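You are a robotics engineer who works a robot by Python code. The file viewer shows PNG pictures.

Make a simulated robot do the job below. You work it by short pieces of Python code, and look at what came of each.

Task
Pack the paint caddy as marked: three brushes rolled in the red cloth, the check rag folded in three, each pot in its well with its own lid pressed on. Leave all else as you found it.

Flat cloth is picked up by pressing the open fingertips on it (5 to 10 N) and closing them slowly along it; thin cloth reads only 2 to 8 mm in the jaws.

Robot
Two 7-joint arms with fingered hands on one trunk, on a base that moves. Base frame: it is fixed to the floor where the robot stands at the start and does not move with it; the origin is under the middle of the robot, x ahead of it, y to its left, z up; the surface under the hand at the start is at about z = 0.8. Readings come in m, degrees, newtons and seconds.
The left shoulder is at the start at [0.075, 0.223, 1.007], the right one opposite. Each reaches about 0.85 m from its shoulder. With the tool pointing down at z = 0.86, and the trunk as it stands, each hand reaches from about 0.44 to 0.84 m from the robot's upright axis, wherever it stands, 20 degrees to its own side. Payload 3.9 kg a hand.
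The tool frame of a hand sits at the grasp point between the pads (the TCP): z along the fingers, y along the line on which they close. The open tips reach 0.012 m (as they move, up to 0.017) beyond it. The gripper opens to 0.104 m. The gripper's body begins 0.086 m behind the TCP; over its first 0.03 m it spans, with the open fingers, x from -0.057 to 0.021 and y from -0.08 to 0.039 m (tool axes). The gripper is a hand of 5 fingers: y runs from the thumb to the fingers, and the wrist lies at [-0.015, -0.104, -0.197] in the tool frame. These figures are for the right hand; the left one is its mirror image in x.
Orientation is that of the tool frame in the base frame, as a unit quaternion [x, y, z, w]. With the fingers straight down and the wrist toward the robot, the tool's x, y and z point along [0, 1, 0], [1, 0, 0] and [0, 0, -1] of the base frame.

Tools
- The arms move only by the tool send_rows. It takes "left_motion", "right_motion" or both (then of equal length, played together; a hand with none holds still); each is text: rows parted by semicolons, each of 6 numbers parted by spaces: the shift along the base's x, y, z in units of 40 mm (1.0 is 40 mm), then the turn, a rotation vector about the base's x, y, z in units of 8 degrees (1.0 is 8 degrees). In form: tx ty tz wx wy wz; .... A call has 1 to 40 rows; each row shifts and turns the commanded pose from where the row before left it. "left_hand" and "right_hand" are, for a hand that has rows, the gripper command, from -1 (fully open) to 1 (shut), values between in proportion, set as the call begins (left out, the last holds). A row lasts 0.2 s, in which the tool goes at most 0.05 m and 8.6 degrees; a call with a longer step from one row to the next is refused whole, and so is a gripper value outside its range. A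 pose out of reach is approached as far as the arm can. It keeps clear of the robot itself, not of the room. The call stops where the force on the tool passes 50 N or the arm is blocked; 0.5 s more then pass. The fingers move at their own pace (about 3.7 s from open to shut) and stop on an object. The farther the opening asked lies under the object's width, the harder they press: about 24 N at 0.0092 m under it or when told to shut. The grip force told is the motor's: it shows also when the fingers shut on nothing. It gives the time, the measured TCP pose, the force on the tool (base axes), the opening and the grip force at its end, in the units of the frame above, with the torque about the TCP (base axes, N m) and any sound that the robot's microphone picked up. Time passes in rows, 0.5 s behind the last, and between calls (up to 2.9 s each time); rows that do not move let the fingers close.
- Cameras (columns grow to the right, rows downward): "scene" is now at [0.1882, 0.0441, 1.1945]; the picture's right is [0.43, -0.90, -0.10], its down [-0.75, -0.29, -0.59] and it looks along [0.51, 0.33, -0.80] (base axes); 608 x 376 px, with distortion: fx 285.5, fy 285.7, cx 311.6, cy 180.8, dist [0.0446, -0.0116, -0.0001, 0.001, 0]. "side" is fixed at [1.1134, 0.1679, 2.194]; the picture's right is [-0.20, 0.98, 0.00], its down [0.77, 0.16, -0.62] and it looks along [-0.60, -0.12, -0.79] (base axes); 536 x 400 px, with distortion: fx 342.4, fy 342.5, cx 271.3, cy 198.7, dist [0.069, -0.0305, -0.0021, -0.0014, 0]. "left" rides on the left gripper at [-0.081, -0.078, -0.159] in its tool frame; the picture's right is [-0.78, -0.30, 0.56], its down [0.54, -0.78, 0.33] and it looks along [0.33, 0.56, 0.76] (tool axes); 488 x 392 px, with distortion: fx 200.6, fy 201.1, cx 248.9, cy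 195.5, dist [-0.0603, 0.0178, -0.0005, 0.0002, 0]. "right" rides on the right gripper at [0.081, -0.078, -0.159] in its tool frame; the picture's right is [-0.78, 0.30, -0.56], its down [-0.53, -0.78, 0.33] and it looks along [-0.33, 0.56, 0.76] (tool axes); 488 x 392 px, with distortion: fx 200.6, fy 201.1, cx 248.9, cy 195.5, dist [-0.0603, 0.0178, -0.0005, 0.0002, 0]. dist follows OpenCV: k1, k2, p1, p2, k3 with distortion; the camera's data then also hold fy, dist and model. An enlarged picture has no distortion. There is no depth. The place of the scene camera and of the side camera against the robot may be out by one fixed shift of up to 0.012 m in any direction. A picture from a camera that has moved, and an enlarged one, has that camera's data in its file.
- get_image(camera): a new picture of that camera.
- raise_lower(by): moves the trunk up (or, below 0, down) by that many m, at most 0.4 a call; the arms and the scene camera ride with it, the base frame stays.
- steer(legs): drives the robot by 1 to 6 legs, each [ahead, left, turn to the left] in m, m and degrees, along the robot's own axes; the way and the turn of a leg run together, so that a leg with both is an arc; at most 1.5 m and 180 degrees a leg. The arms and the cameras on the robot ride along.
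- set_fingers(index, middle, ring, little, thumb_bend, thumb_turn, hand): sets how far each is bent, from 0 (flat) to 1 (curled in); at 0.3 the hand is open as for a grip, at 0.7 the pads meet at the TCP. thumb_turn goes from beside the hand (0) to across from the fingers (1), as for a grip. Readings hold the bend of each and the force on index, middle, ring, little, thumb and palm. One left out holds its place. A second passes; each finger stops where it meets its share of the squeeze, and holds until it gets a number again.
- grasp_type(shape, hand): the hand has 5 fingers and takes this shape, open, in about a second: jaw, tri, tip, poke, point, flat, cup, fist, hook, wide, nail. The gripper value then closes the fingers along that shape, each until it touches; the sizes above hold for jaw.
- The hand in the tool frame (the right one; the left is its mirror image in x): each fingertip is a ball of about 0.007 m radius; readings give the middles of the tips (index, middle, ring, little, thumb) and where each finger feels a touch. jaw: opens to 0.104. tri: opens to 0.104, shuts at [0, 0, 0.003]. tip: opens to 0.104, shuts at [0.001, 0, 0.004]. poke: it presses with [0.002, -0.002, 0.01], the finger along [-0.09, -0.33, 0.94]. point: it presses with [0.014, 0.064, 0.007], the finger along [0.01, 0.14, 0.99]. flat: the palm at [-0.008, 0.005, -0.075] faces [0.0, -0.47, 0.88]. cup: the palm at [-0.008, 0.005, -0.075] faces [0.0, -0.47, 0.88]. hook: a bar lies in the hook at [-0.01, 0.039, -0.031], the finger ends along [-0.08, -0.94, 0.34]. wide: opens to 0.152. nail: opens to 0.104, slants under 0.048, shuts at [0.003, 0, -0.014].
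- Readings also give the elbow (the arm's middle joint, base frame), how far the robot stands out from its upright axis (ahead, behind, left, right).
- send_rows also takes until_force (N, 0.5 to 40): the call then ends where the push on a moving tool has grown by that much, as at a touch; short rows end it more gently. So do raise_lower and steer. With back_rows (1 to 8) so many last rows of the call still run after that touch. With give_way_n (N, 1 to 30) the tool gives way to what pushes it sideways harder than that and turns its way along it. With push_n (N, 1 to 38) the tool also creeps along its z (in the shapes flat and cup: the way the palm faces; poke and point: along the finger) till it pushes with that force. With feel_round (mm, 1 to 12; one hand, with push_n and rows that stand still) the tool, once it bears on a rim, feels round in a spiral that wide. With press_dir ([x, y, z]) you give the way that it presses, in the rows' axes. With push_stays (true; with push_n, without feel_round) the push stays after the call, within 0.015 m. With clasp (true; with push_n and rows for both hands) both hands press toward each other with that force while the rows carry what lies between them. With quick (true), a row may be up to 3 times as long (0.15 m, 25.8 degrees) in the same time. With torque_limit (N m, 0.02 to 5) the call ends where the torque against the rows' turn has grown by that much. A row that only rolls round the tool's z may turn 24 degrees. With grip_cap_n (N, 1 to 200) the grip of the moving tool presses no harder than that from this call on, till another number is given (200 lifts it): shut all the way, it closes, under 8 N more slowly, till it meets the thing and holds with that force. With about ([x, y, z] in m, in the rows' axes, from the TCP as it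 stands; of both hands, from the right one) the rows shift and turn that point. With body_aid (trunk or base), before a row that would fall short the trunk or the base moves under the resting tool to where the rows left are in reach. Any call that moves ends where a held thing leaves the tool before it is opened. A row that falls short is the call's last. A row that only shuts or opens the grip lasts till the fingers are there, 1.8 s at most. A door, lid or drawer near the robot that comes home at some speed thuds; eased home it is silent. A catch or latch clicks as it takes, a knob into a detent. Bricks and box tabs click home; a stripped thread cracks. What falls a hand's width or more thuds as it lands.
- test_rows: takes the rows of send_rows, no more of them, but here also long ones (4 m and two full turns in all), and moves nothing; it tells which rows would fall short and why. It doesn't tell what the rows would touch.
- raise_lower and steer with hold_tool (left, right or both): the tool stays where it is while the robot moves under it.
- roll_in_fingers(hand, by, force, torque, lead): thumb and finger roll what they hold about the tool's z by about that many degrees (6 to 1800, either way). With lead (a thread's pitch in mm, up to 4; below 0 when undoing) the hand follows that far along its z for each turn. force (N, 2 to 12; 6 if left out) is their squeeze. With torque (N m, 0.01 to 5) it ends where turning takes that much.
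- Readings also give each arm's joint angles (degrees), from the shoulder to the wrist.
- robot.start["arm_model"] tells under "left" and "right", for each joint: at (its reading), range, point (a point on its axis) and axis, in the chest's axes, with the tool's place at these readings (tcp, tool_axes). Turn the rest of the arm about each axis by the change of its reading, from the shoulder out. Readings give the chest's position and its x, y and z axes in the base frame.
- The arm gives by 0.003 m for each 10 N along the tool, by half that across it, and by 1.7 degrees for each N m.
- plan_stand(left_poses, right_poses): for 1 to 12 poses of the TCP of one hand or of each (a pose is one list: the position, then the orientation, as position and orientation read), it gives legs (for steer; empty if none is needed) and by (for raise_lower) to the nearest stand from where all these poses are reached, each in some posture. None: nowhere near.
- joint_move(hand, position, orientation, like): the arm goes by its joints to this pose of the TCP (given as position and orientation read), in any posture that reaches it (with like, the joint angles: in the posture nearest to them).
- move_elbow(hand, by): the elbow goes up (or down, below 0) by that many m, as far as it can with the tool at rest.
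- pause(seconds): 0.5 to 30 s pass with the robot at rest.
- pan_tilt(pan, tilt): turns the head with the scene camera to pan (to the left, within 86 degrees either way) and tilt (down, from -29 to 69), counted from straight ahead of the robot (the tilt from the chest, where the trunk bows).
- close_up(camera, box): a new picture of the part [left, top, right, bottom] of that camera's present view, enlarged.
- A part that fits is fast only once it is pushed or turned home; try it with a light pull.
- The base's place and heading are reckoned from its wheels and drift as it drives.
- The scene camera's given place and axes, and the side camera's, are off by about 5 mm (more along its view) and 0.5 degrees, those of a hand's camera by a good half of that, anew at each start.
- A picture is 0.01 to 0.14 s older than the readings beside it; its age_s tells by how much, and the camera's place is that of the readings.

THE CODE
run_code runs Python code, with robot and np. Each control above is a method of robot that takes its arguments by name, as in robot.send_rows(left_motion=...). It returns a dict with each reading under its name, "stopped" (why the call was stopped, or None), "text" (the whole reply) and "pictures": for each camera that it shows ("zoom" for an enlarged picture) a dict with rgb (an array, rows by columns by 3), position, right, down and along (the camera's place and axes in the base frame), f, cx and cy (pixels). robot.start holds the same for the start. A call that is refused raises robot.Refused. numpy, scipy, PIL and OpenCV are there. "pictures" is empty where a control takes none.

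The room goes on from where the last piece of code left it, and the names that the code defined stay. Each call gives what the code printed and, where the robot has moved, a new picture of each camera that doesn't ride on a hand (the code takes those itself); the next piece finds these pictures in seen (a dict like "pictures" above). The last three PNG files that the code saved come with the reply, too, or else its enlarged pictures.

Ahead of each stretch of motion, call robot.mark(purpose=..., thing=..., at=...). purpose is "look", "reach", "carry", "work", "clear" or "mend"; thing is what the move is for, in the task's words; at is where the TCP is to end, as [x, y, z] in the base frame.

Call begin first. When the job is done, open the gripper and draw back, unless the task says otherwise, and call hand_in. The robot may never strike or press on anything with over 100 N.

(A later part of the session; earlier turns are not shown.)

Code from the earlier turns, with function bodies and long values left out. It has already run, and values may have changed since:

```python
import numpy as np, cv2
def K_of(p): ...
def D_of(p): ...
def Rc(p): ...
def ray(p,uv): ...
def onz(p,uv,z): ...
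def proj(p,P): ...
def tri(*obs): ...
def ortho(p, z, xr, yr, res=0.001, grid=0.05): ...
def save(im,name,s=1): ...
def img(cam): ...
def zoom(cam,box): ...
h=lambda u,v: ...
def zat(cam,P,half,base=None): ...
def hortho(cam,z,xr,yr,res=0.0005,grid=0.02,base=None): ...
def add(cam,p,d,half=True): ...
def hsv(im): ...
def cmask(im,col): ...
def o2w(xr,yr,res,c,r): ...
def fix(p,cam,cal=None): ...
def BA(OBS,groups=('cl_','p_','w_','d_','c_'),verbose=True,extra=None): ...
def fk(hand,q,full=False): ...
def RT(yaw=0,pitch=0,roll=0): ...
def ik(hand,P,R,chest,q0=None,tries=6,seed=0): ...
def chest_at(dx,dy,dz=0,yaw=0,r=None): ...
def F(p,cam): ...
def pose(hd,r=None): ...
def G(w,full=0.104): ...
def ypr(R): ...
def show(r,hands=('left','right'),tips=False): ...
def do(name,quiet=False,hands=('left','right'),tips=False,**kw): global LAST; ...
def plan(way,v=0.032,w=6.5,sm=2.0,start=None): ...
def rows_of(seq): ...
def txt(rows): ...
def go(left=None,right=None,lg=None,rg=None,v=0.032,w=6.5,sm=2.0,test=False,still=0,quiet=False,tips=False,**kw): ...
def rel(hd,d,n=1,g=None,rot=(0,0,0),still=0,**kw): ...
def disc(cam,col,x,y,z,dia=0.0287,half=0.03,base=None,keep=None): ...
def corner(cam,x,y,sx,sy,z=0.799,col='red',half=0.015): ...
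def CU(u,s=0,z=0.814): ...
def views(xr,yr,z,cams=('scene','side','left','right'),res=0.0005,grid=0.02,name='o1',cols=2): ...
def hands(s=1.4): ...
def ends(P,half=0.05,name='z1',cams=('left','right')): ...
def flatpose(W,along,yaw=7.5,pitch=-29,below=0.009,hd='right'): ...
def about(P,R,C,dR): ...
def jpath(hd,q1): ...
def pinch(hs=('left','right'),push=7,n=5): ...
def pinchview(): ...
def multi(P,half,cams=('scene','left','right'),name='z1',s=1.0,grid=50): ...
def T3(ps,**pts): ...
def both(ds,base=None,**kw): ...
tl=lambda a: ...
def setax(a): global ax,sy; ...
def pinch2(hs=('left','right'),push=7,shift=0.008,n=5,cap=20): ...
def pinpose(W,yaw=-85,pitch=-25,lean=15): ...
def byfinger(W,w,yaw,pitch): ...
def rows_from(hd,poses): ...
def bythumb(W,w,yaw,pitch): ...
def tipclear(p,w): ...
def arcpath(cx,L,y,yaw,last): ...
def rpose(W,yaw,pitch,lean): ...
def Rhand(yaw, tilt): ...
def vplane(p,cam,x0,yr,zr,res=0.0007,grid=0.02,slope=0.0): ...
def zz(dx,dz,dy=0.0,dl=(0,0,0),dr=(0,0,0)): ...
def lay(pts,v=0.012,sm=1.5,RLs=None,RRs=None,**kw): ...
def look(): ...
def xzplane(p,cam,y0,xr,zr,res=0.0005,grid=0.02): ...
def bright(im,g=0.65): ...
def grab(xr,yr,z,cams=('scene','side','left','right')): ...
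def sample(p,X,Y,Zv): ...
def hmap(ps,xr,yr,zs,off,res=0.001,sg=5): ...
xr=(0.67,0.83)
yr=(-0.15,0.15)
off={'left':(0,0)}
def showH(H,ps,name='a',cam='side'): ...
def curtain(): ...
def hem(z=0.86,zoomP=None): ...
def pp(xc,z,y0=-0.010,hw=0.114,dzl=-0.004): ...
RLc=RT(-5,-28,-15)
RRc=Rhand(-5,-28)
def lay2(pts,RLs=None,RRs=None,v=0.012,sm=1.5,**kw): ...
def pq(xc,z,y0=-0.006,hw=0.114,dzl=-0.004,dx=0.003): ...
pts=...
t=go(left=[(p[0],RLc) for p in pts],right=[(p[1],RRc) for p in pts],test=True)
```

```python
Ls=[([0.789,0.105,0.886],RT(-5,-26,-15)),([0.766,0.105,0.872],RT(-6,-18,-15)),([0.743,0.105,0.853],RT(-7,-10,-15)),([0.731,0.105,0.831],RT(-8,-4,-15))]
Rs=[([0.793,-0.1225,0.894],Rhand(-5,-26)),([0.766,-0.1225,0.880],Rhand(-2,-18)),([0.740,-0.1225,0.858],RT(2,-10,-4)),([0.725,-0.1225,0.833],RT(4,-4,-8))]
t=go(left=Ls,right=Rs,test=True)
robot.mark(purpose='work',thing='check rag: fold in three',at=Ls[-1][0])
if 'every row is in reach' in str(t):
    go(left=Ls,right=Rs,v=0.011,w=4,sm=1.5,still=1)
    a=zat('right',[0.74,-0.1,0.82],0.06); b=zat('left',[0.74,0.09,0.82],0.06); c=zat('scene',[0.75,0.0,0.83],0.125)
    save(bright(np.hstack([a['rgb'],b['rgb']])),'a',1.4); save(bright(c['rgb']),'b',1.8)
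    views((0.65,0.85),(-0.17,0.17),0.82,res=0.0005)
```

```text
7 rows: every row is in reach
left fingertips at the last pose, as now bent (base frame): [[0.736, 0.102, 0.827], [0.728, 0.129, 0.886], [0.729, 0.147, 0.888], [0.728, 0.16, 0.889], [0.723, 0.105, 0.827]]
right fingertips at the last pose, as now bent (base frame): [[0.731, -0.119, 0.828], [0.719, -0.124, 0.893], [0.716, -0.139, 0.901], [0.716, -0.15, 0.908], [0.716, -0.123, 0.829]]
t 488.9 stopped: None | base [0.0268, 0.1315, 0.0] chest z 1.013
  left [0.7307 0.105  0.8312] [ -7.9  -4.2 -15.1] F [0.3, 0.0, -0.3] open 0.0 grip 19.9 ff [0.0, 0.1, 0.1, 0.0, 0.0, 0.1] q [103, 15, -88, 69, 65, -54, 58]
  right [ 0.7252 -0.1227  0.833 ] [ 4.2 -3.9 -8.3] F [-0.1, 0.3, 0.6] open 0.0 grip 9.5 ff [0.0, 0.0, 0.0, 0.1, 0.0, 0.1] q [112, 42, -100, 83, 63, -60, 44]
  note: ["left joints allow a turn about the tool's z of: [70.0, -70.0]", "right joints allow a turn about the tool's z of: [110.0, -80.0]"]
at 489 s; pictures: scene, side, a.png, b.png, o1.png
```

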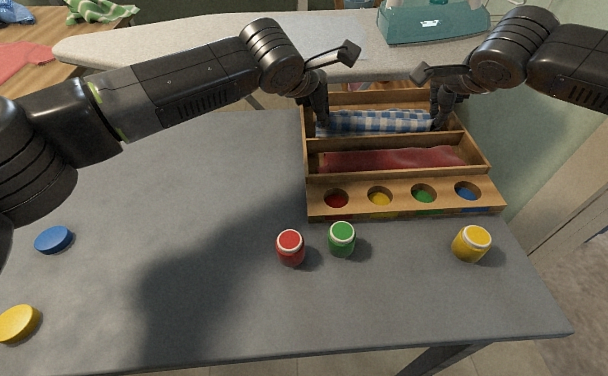

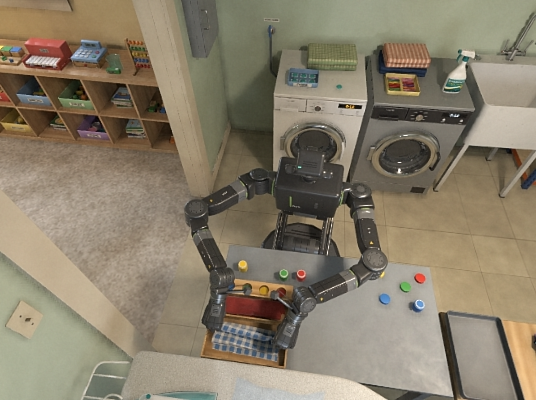

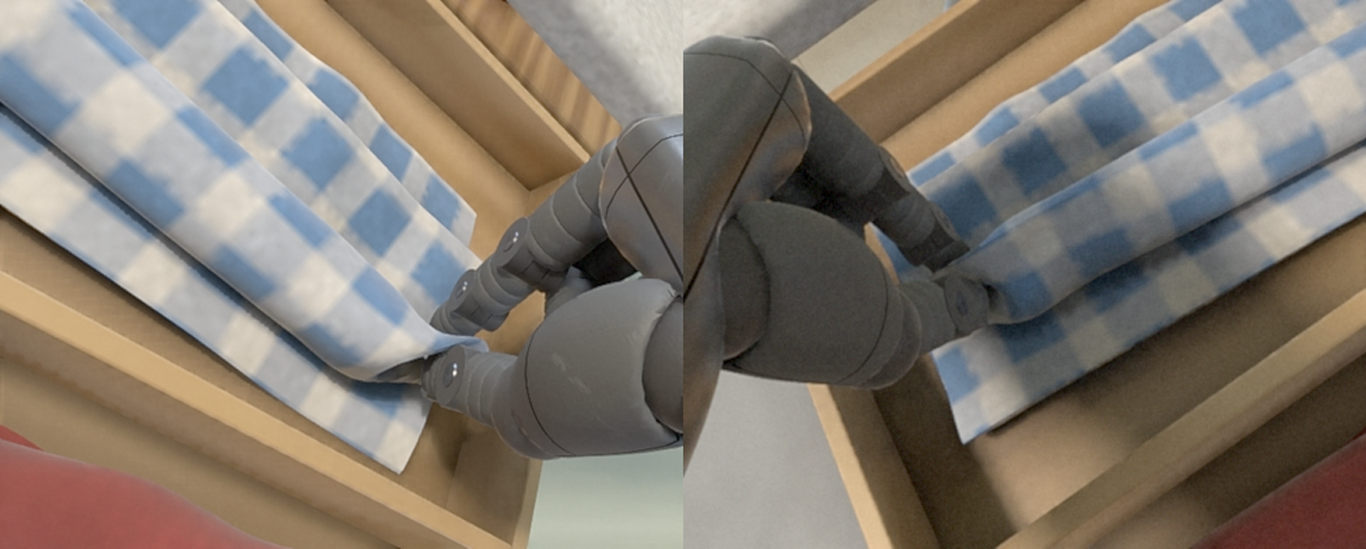

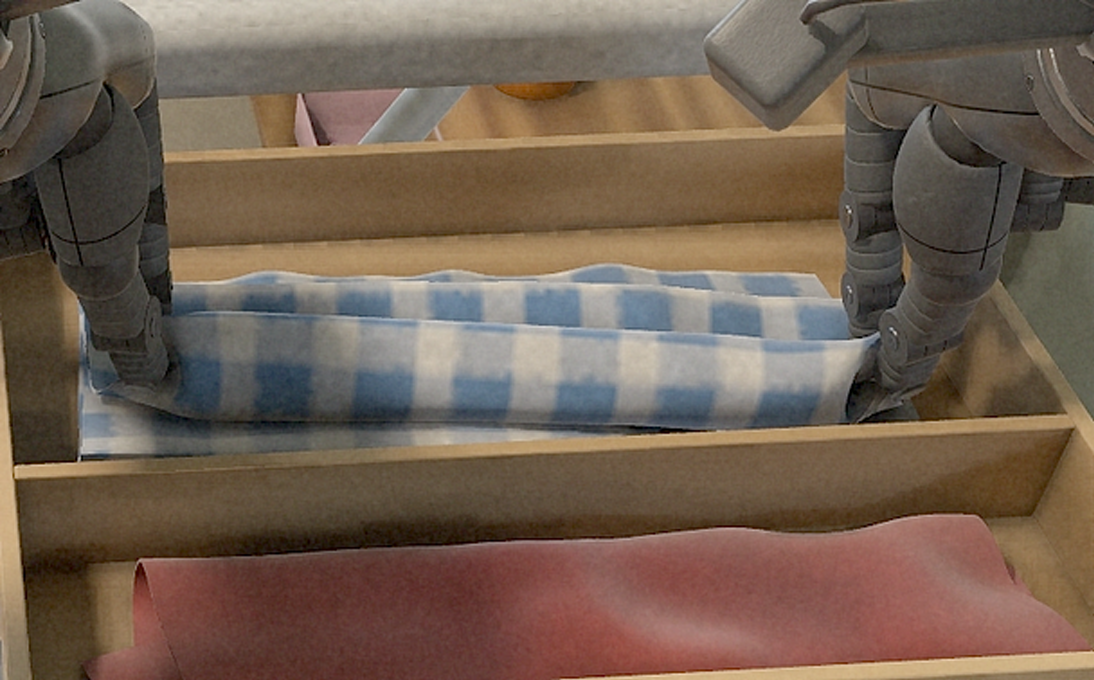

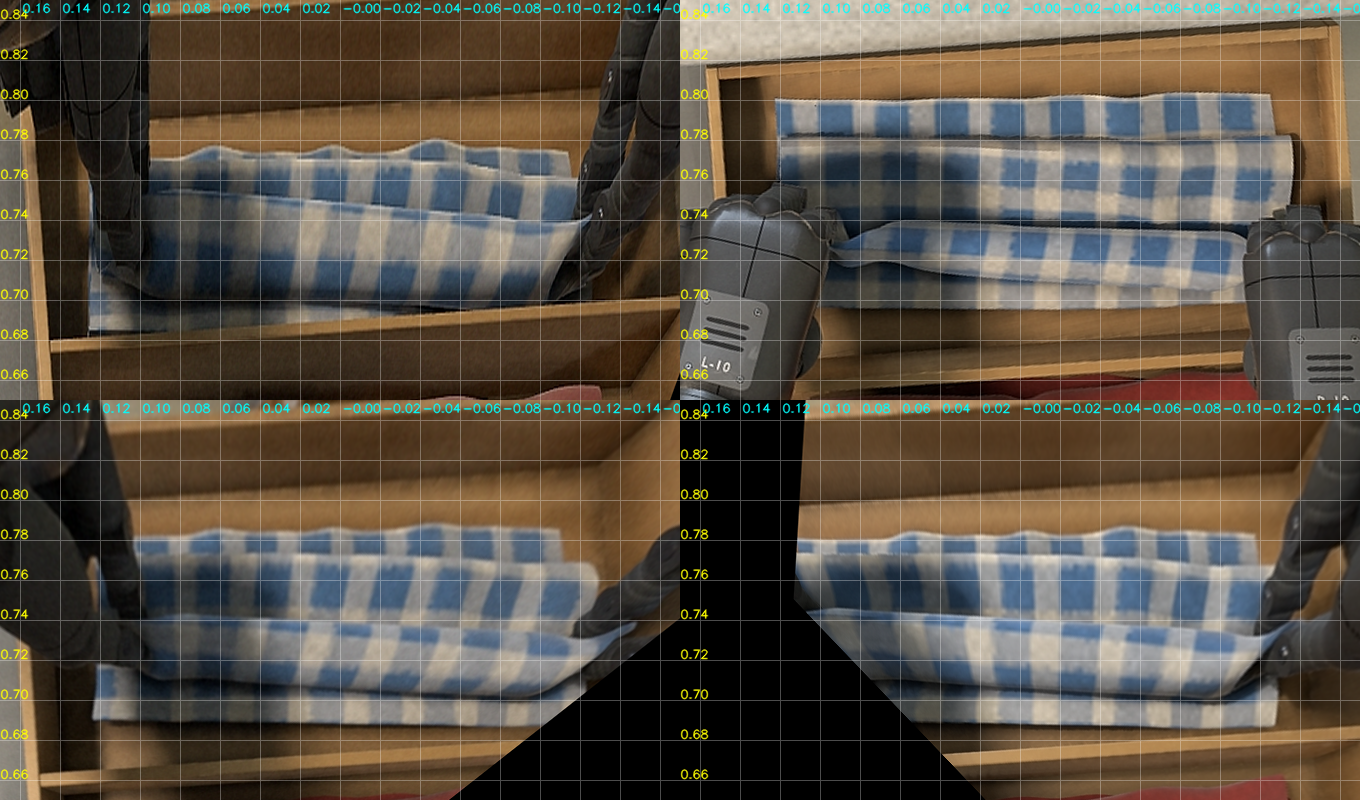

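```python
RLd=RT(-5,-36,-15); RRd=Rhand(-3,-36)
Ls=[([0.748,0.105,0.875],RT(-7,-16,-15)),([0.785,0.105,0.903],RT(-5,-30,-15)),([0.801,0.105,0.897],RLd),([0.801,0.105,0.880],RLd)]
Rs=[([0.746,-0.1225,0.881],RT(0,-16,-4)),([0.788,-0.1225,0.911],Rhand(-3,-30)),([0.807,-0.1225,0.905],RRd),([0.807,-0.1225,0.888],RRd)]
t=go(left=Ls+[([0.727,0.105,0.842],RT(-5,-40,-15))],right=Rs+[([0.72,-0.1225,0.845],Rhand(0,-40))],test=True)
robot.mark(purpose='mend',thing='check rag: second fold at two thirds',at=Ls[-1][0])
if 'every row is in reach' in str(t):
    go(left=Ls,right=Rs,v=0.013,w=5,sm=1.5,still=1)
    save(bright(zat('scene',[0.76,0.0,0.85],0.125)['rgb']),'b',1.8)
    views((0.65,0.85),(-0.17,0.17),0.812,res=0.0005,cams=('scene','side'))
```

```text
11 rows: every row is in reach
left fingertips at the last pose, as now bent (base frame): [[0.734, 0.102, 0.842], [0.693, 0.132, 0.883], [0.691, 0.149, 0.883], [0.69, 0.162, 0.883], [0.724, 0.104, 0.834]]
right fingertips at the last pose, as now bent (base frame): [[0.728, -0.118, 0.845], [0.68, -0.132, 0.889], [0.674, -0.148, 0.892], [0.669, -0.16, 0.896], [0.715, -0.121, 0.836]]
t 491.7 stopped: None | base [0.0268, 0.1315, 0.0] chest z 1.0131
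  left [0.8013 0.1051 0.8799] [ -5.  -35.9 -14.8] F [-0.1, 0.6, 0.1] open 0.0 grip 20.0 ff [0.0, 0.0, 0.0, 0.0, 0.0, 0.0] q [98, 16, -88, 72, 19, -41, 85]
  right [ 0.8067 -0.1226  0.8877] [ -3.4 -35.9   2.3] F [-0.6, 0.3, 0.3] open 0.0 grip 9.1 ff [0.0, 0.0, 0.1, 0.0, 0.1, 0.0] q [103, 44, -92, 83, 23, -42, 76]
  note: ["left joints allow a turn about the tool's z of: [90.0, -90.0]", "right joints allow a turn about the tool's z of: [120.0, -30.0]"]
at 492 s; pictures: scene, side, b.png, o1.png
```

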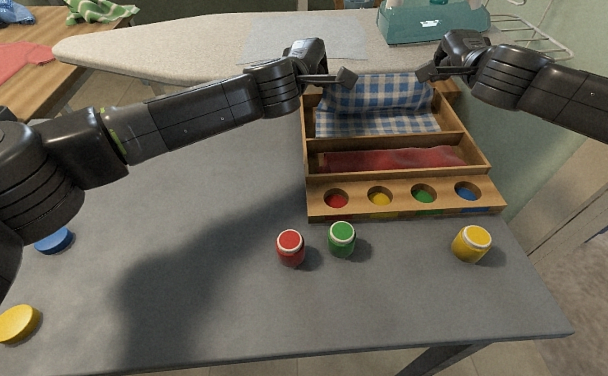

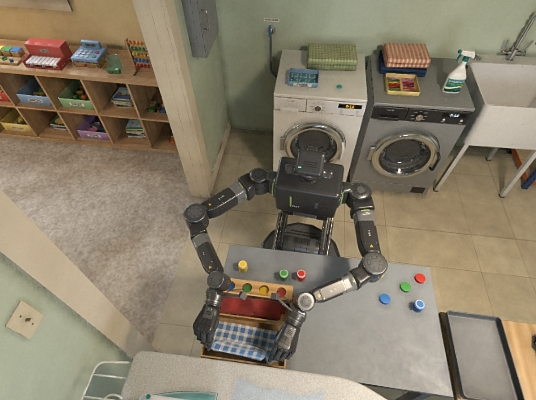

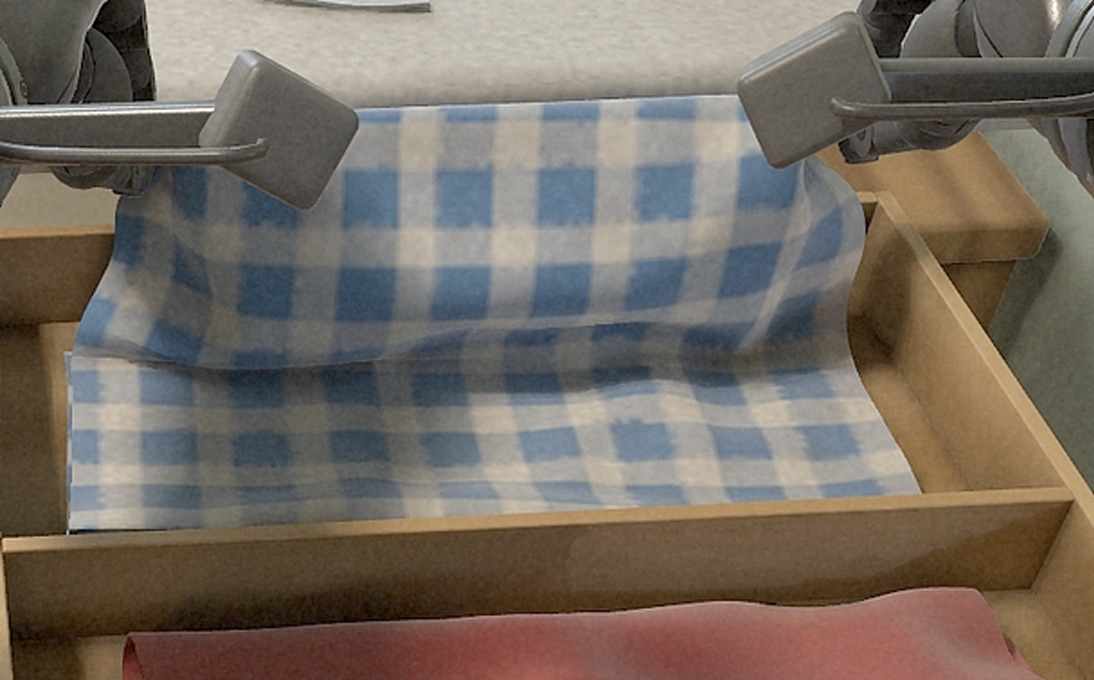

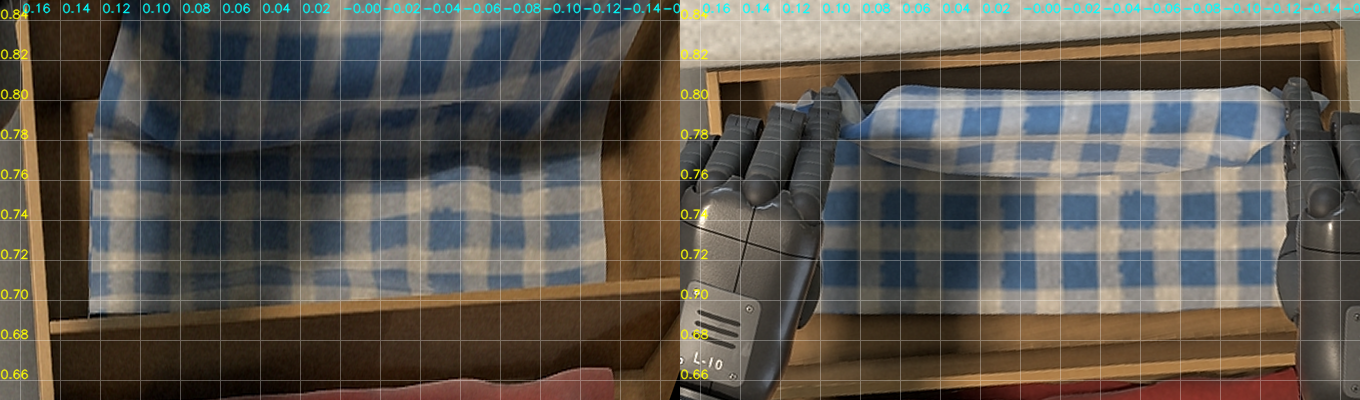

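```python
Ls=[([0.812,0.105,0.905],RLd),([0.822,0.105,0.921],RLd),([0.816,0.105,0.903],RLd),([0.804,0.105,0.889],RLd)]
Rs=[([0.819,-0.1225,0.913],RRd),([0.829,-0.1225,0.929],RRd),([0.823,-0.1225,0.911],RRd),([0.811,-0.1225,0.897],RRd)]
t=go(left=Ls,right=Rs,test=True)
if 'every row is in reach' in str(t):
    go(left=Ls[:2],right=Rs[:2],v=0.011,sm=1.2)
    im1=bright(zat('scene',[0.76,0.0,0.85],0.125)['rgb'])
    go(left=Ls[2:],right=Rs[2:],v=0.008,sm=1.2)
    save(im1,'a',1.6); save(bright(zat('scene',[0.76,0.0,0.85],0.125)['rgb']),'b',1.6)
    views((0.65,0.85),(-0.17,0.17),0.812,res=0.0005,cams=('scene','side'))
```

```text
5 rows: every row is in reach
left fingertips at the last pose, as now bent (base frame): [[0.812, 0.102, 0.889], [0.773, 0.132, 0.932], [0.771, 0.149, 0.933], [0.77, 0.162, 0.932], [0.8, 0.104, 0.881]]
right fingertips at the last pose, as now bent (base frame): [[0.819, -0.119, 0.897], [0.774, -0.131, 0.944], [0.767, -0.147, 0.946], [0.763, -0.159, 0.95], [0.806, -0.121, 0.889]]
t 493.4 stopped: None | base [0.0268, 0.1315, 0.0] chest z 1.0129
  left [0.8221 0.1044 0.9211] [ -5.  -35.9 -14.8] F [-0.3, 0.9, 0.1] open 0.0 grip 19.9 ff [0.0, 0.0, 0.0, 0.1, 0.0, 0.0] q [103, 14, -87, 66, 27, -38, 78]
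  right [ 0.8294 -0.1232  0.9294] [ -3.9 -35.9   2.3] F [-0.7, 0.1, 0.2] open 0.0 grip 8.7 ff [0.1, 0.1, 0.0, 0.1, 0.0, 0.0] q [108, 40, -93, 76, 31, -41, 70]
  note: ["left joints allow a turn about the tool's z of: [30.0, -80.0]", "right joints allow a turn about the tool's z of: [100.0, -20.0]"]
t 495.2 stopped: None | base [0.0268, 0.1315, 0.0] chest z 1.0133
  left [0.8036 0.1054 0.8887] [ -5.1 -36.2 -15. ] F [-0.1, 0.5, 0.2] open 0.0 grip 19.6 ff [0.1, 0.1, 0.0, 0.1, 0.0, 0.1] q [99, 16, -88, 72, 20, -40, 84]
  right [ 0.8108 -0.1223  0.8969] [ -3.9 -36.4   2.3] F [-0.4, 0.2, 0.6] open 0.0 grip 9.2 ff [0.0, 0.0, 0.0, 0.0, 0.0, 0.1] q [104, 43, -93, 82, 23, -42, 77]
  note: ["left joints allow a turn about the tool's z of: [80.0, -90.0]", "right joints allow a turn about the tool's z of: [120.0, -30.0]"]
at 495 s; pictures: scene, side, a.png, b.png, o1.png
```

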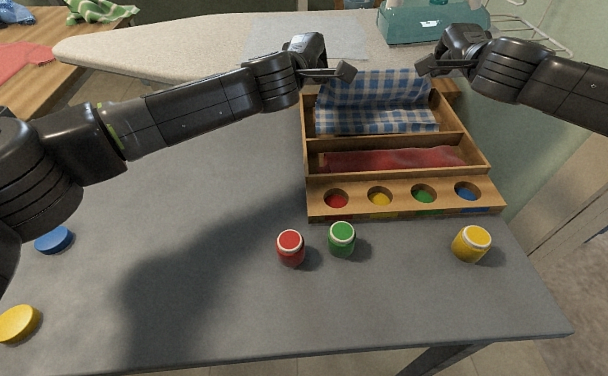

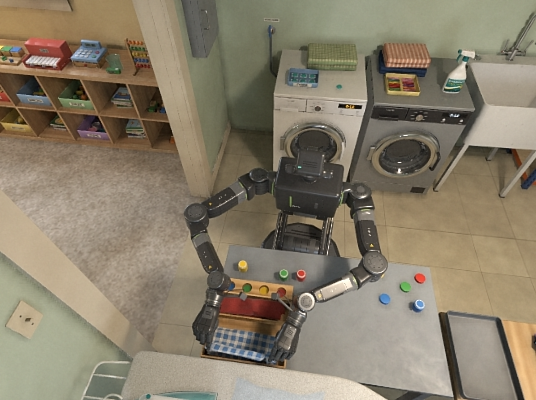

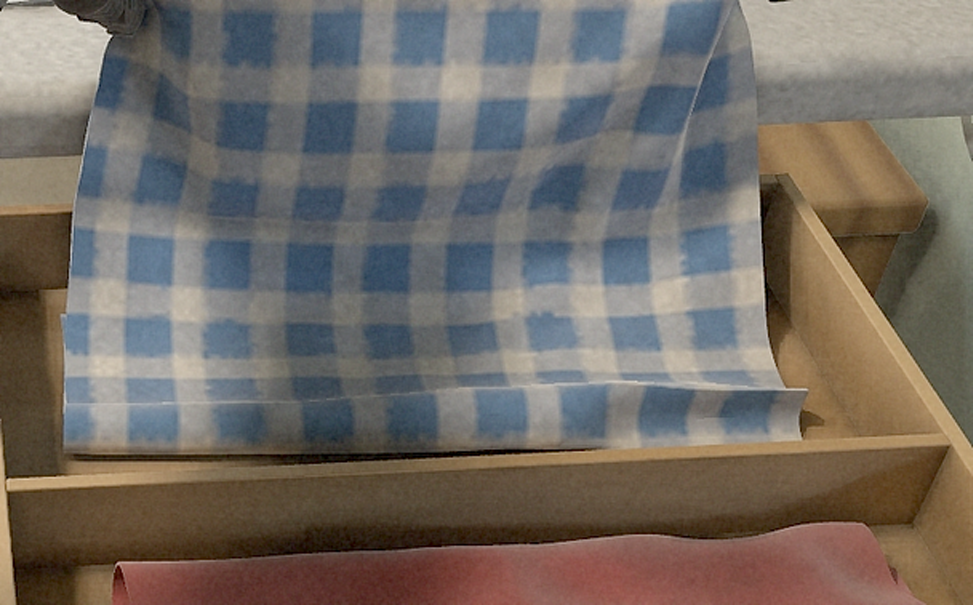

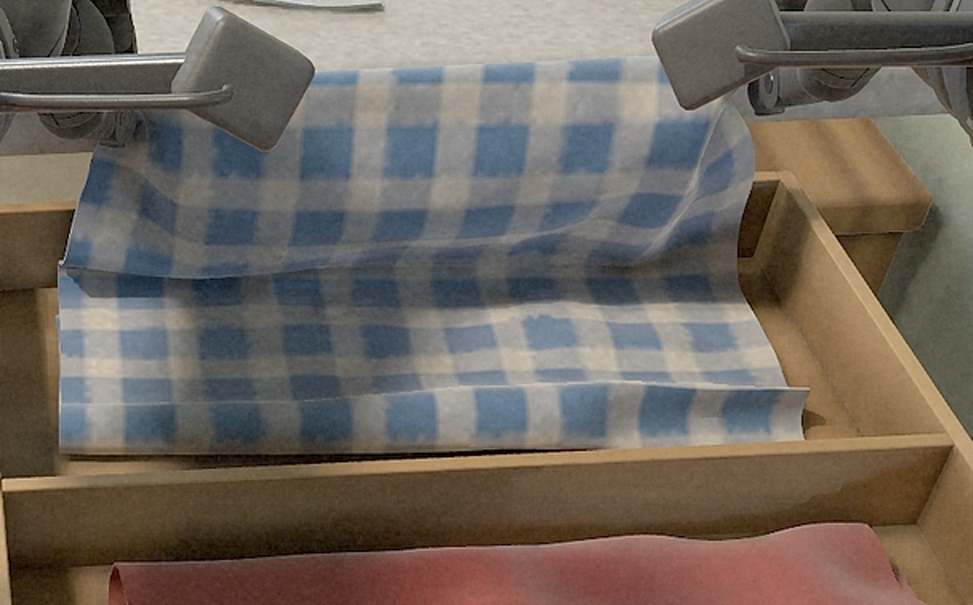

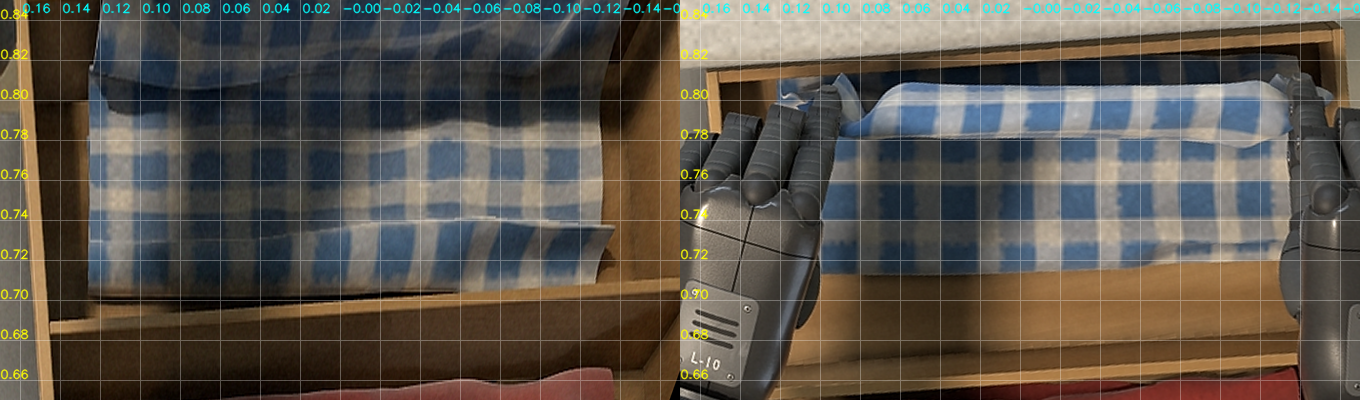

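```python
RLe=RT(-5,-32,-15); RRe=RT(0,-32,-5)
Ls=[([0.775,0.105,0.895],RLd),([0.743,0.105,0.876],RT(-5,-34,-15)),([0.716,0.105,0.846],RLe)]
Rs=[([0.778,-0.1225,0.903],RRd),([0.741,-0.1225,0.882],RT(-1,-34,-2)),([0.712,-0.1225,0.848],RRe)]
t=go(left=Ls,right=Rs,test=True)
robot.mark(purpose='work',thing='check rag: fold in three',at=Ls[-1][0])
if 'every row is in reach' in str(t):
    go(left=Ls,right=Rs,v=0.011,w=4,sm=1.5,still=1)
    a=zat('right',[0.74,-0.1,0.82],0.06); b=zat('left',[0.74,0.09,0.82],0.06); c=zat('scene',[0.75,0.0,0.83],0.125)
    save(bright(np.hstack([a['rgb'],b['rgb']])),'a',1.4); save(bright(c['rgb']),'b',1.8)
    views((0.65,0.85),(-0.17,0.17),0.82,res=0.0005)
```

```text
6 rows: every row is in reach
left fingertips at the last pose, as now bent (base frame): [[0.724, 0.102, 0.846], [0.688, 0.132, 0.891], [0.687, 0.149, 0.893], [0.686, 0.162, 0.892], [0.712, 0.104, 0.839]]
right fingertips at the last pose, as now bent (base frame): [[0.72, -0.119, 0.847], [0.679, -0.126, 0.898], [0.673, -0.141, 0.902], [0.668, -0.153, 0.908], [0.707, -0.122, 0.84]]
t 498.4 stopped: None | base [0.0268, 0.1315, 0.0] chest z 1.0126
  left [0.7161 0.1056 0.8463] [ -5.  -32.1 -15. ] F [0.1, 0.5, 0.0] open 0.0 grip 20.3 ff [0.1, 0.0, 0.1, 0.0, 0.0, 0.1] q [95, 23, -89, 94, 15, -54, 91]
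  right [ 0.7117 -0.122   0.8478] [  0.3 -32.   -5.1] F [-0.3, 0.2, 0.5] open 0.0 grip 9.0 ff [0.0, 0.0, 0.0, 0.0, 0.0, 0.0] q [102, 54, -96, 106, 18, -56, 79]
  note: ["left joints allow a turn about the tool's z of: [150.0, -150.0]", "right joints allow a turn about the tool's z of: [130.0, -40.0]"]
at 498 s; pictures: scene, side, a.png, b.png, o1.png
```

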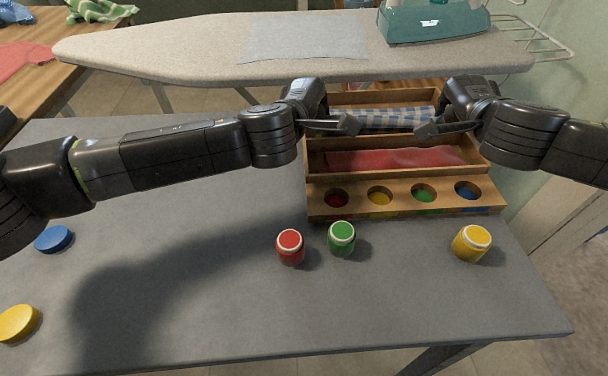

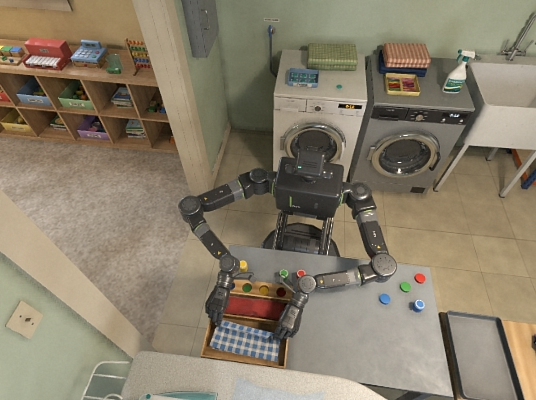

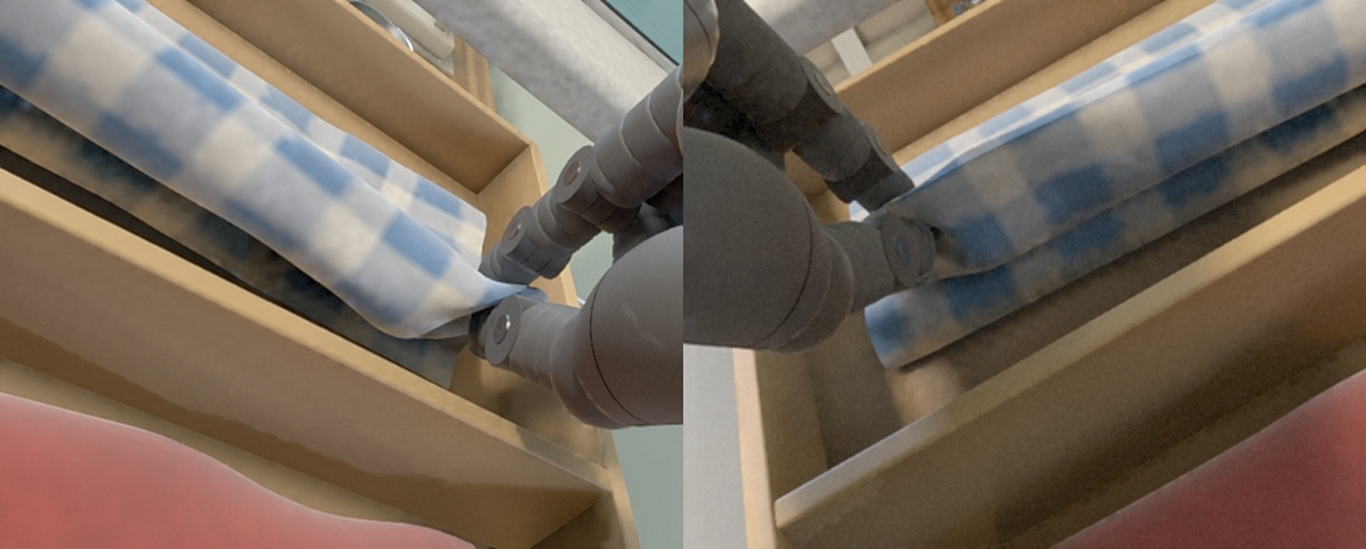

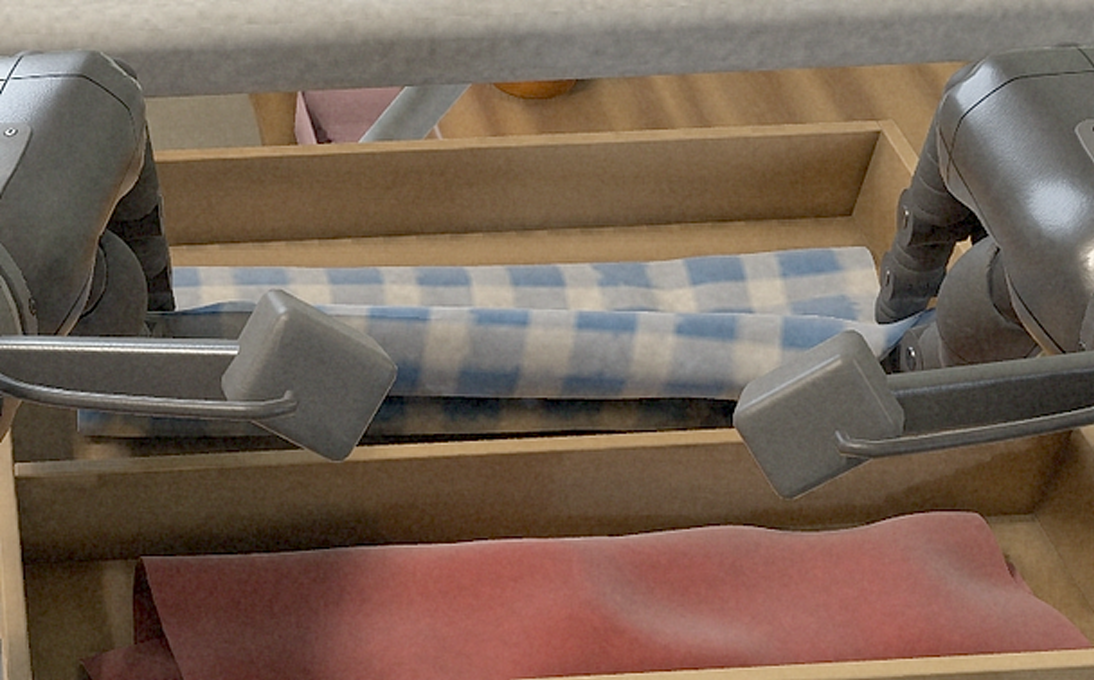

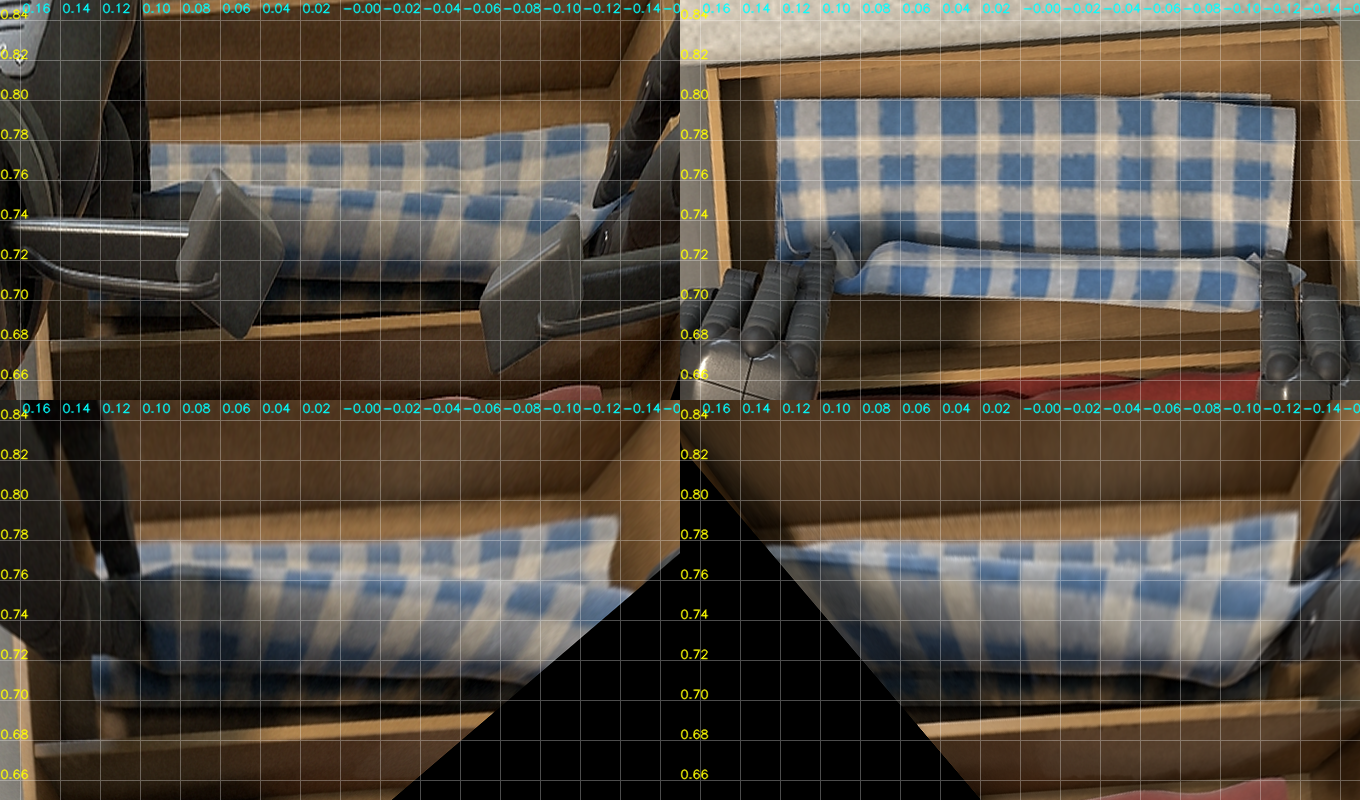

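```python
robot.mark(purpose='clear',thing='check rag',at=[0.71,0.12,0.88])
do('set_fingers',hand='left',index=0.48,thumb_bend=0.67,hands=('left',),tips=True)
do('set_fingers',hand='right',index=0.48,thumb_bend=0.67,hands=('right',),tips=True)
a=zat('right',[0.73,-0.1,0.83],0.05); b=zat('left',[0.73,0.09,0.83],0.05); c=zat('scene',[0.75,0.0,0.83],0.125)
save(bright(np.hstack([a['rgb'],b['rgb']])),'a',1.4); save(bright(c['rgb']),'b',1.8); save(zat('side',[0.74,0.0,0.83],0.11)['rgb'],'c',2)
```

```text
t 499.7 stopped: None | base [0.0268, 0.1315, 0.0] chest z 1.0126
  left [0.7162 0.1047 0.846 ] [ -5.  -32.1 -15. ] F [0.1, 0.7, 0.2] open 0.0176 grip 0.0 ff [0.0, 0.1, 0.1, 0.1, 0.0, 0.1] q [95, 23, -89, 93, 15, -54, 91]
    tips [[-0.0048, 0.0213, 0.0054], [0.0093, -0.0021, -0.0594], [0.0247, -0.0039, -0.0657], [0.0367, -0.0057, -0.0706], [0.0017, -0.0113, 0.0029]] [0.57, 1.0, 1.0, 1.0, 0.67, 1.0]
t 501.1 stopped: None | base [0.0268, 0.1315, 0.0] chest z 1.0126
  right [ 0.7118 -0.1219  0.8479] [  0.3 -32.   -5.1] F [-0.3, 0.2, 0.6] open 0.0186 grip 0.0 ff [0.0, 0.0, 0.1, 0.0, 0.1, 0.1] q [102, 54, -96, 106, 18, -56, 79]
    tips [[0.0051, 0.0213, 0.0057], [-0.0091, -0.0022, -0.0592], [-0.0246, -0.0051, -0.0655], [-0.0368, -0.0056, -0.07], [-0.0016, -0.0118, 0.003]] [0.57, 1.0, 1.0, 1.0, 0.66, 1.0]
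at 501 s; pictures: scene, side, a.png, b.png, c.png
```

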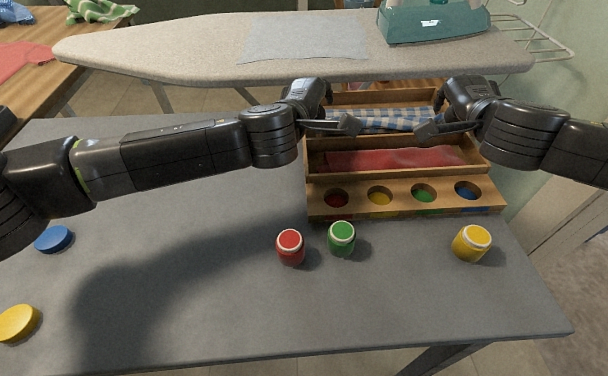

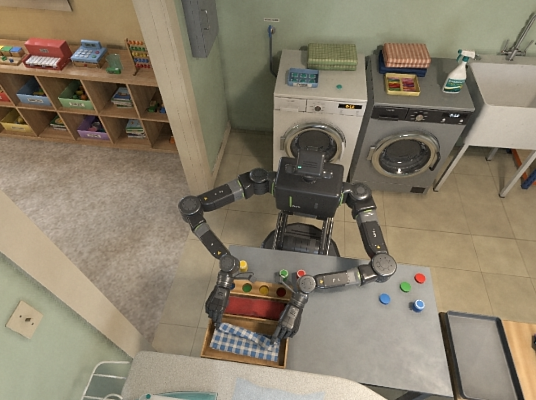

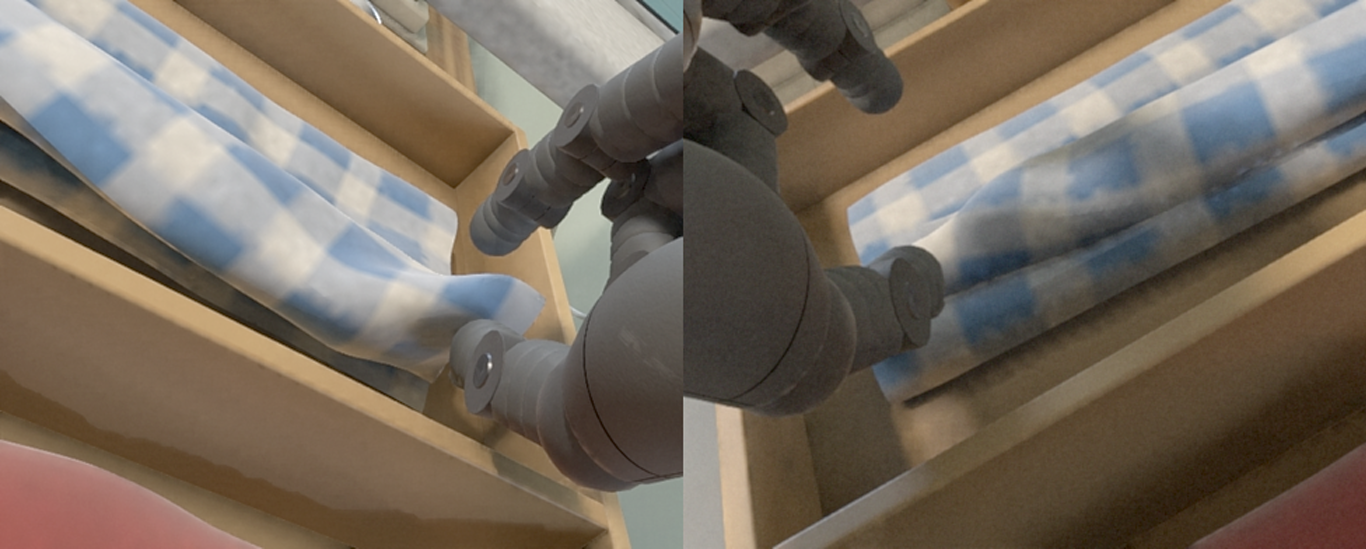

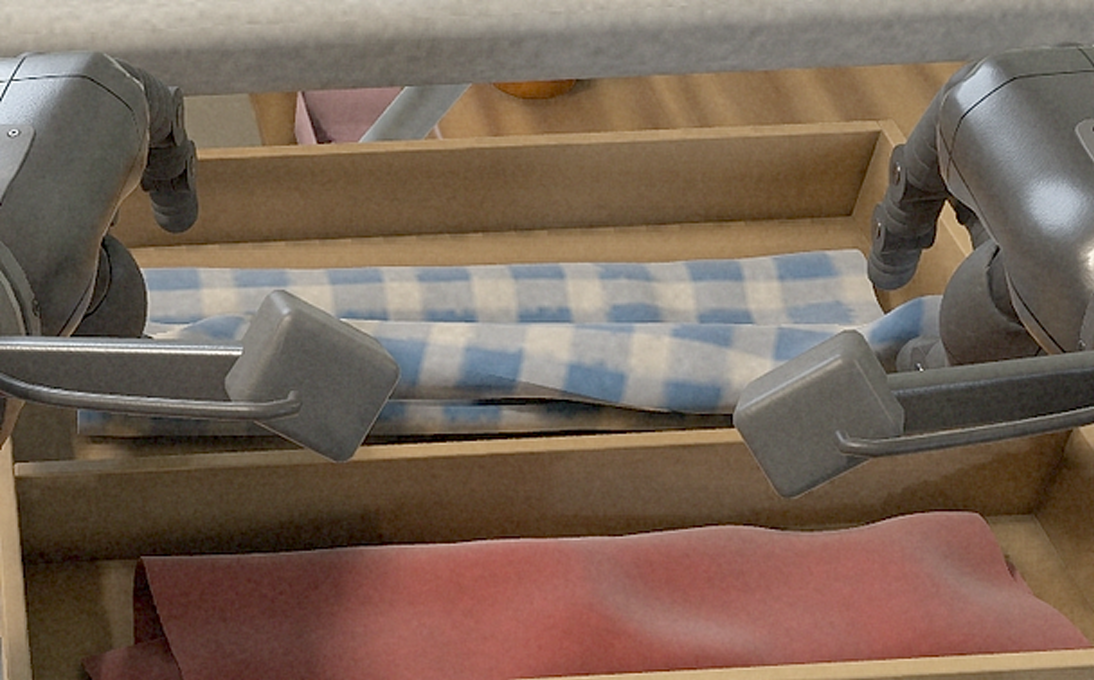

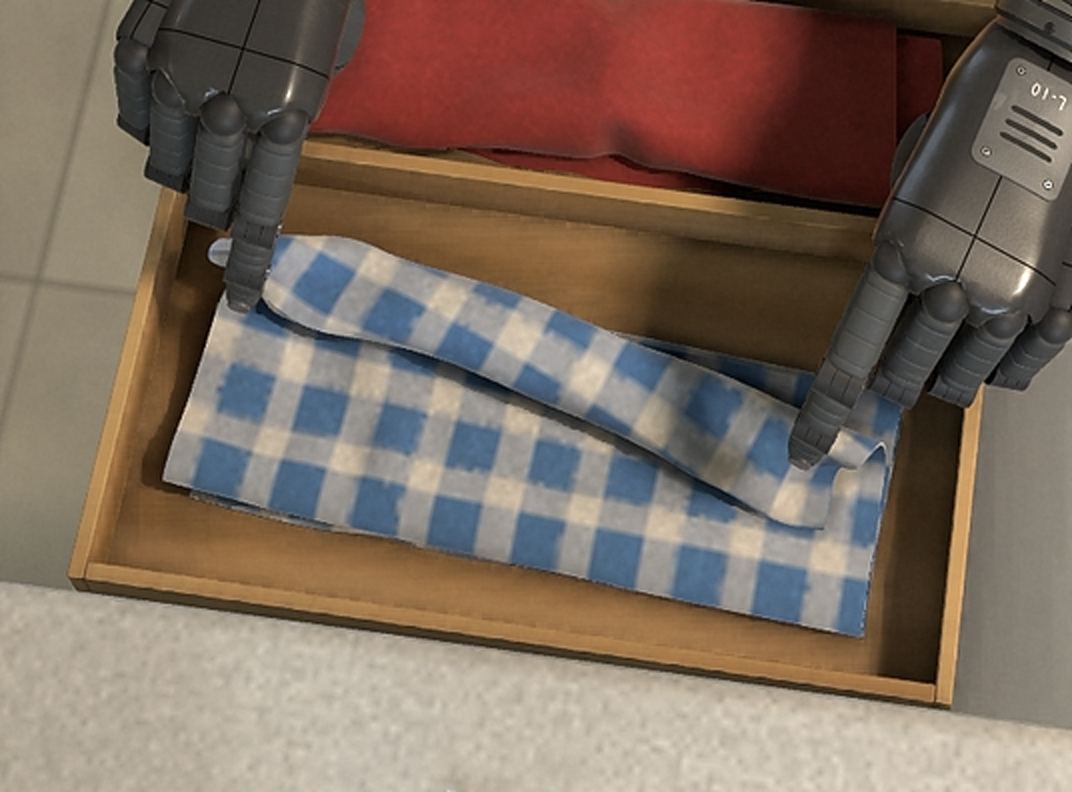

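```python
RLs=RT(-20,-10,0); RRs=RT(20,-10,0)
Ls=[([0.712,0.108,0.875],None),([0.735,0.10,0.90],RLs)]; Rs=[([0.706,-0.126,0.877],None),([0.738,-0.105,0.90],RRs)]
t=go(left=Ls,right=Rs,test=True)
if 'every row is in reach' in str(t):
    go(left=Ls,right=Rs,v=0.018,w=6,sm=1.5,quiet=True)
    do('set_fingers',hand='left',index=0.45,middle=0.45,ring=0.45,little=0.45,thumb_bend=0.2,thumb_turn=0.3,hands=('left',),tips=True)
    do('set_fingers',hand='right',index=0.45,middle=0.45,ring=0.45,little=0.45,thumb_bend=0.2,thumb_turn=0.3,hands=('right',),tips=True)
    views((0.65,0.85),(-0.17,0.17),0.82,res=0.0005)
    ps=grab(xr,yr,0.82)
    X,Y,H,Cq=hmap(ps,xr,yr,np.arange(0.804,0.856,0.001),off); showH(H,ps,cam='scene')
    save(bright(zat('scene',[0.75,0.0,0.83],0.125)['rgb']),'b',1.8)
```

```text
8 rows: every row is in reach
left fingertips at the last pose, as now bent (base frame): [[0.767, 0.082, 0.902], [0.727, 0.113, 0.958], [0.73, 0.129, 0.964], [0.731, 0.141, 0.968], [0.726, 0.106, 0.895]]
right fingertips at the last pose, as now bent (base frame): [[0.757, -0.093, 0.898], [0.73, -0.117, 0.958], [0.732, -0.134, 0.964], [0.734, -0.146, 0.969], [0.728, -0.11, 0.895]]
t 504.7 stopped: None | base [0.0268, 0.1315, 0.0] chest z 1.014
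  left [0.7352 0.1    0.9002] [-19.8  -9.9  -0.3] F [0.0, 0.4, -0.2] open 0.0965 grip 0.0 ff [0.1, 0.0, 0.1, 0.1, 0.1, 0.0] q [111, 12, -89, 68, 65, -58, 44]
    tips [[-0.0056, 0.0413, 0.0044], [0.01, 0.0017, -0.0373], [0.0266, -0.004, -0.0448], [0.037, -0.0064, -0.0535], [-0.0305, -0.0689, -0.0053]] [0.45, 0.86, 0.89, 0.9, 0.3, 0.77]
t 506.0 stopped: None | base [0.0268, 0.1315, 0.0] chest z 1.014
  right [ 0.7382 -0.1048  0.9006] [20.  -9.7 -0.3] F [-0.3, 0.0, 0.2] open 0.0955 grip 0.0 ff [0.1, 0.0, 0.0, 0.0, 0.0, 0.0] q [115, 45, -96, 77, 85, -49, 17]
    tips [[0.0067, 0.0391, 0.0042], [-0.0095, 0.0013, -0.0378], [-0.0265, -0.0034, -0.0457], [-0.0364, -0.0071, -0.0531], [0.03, -0.068, -0.0044]] [0.45, 0.87, 0.89, 0.9, 0.24, 0.82]
at 506 s; pictures: scene, side, o1.png, a.png, b.png
```

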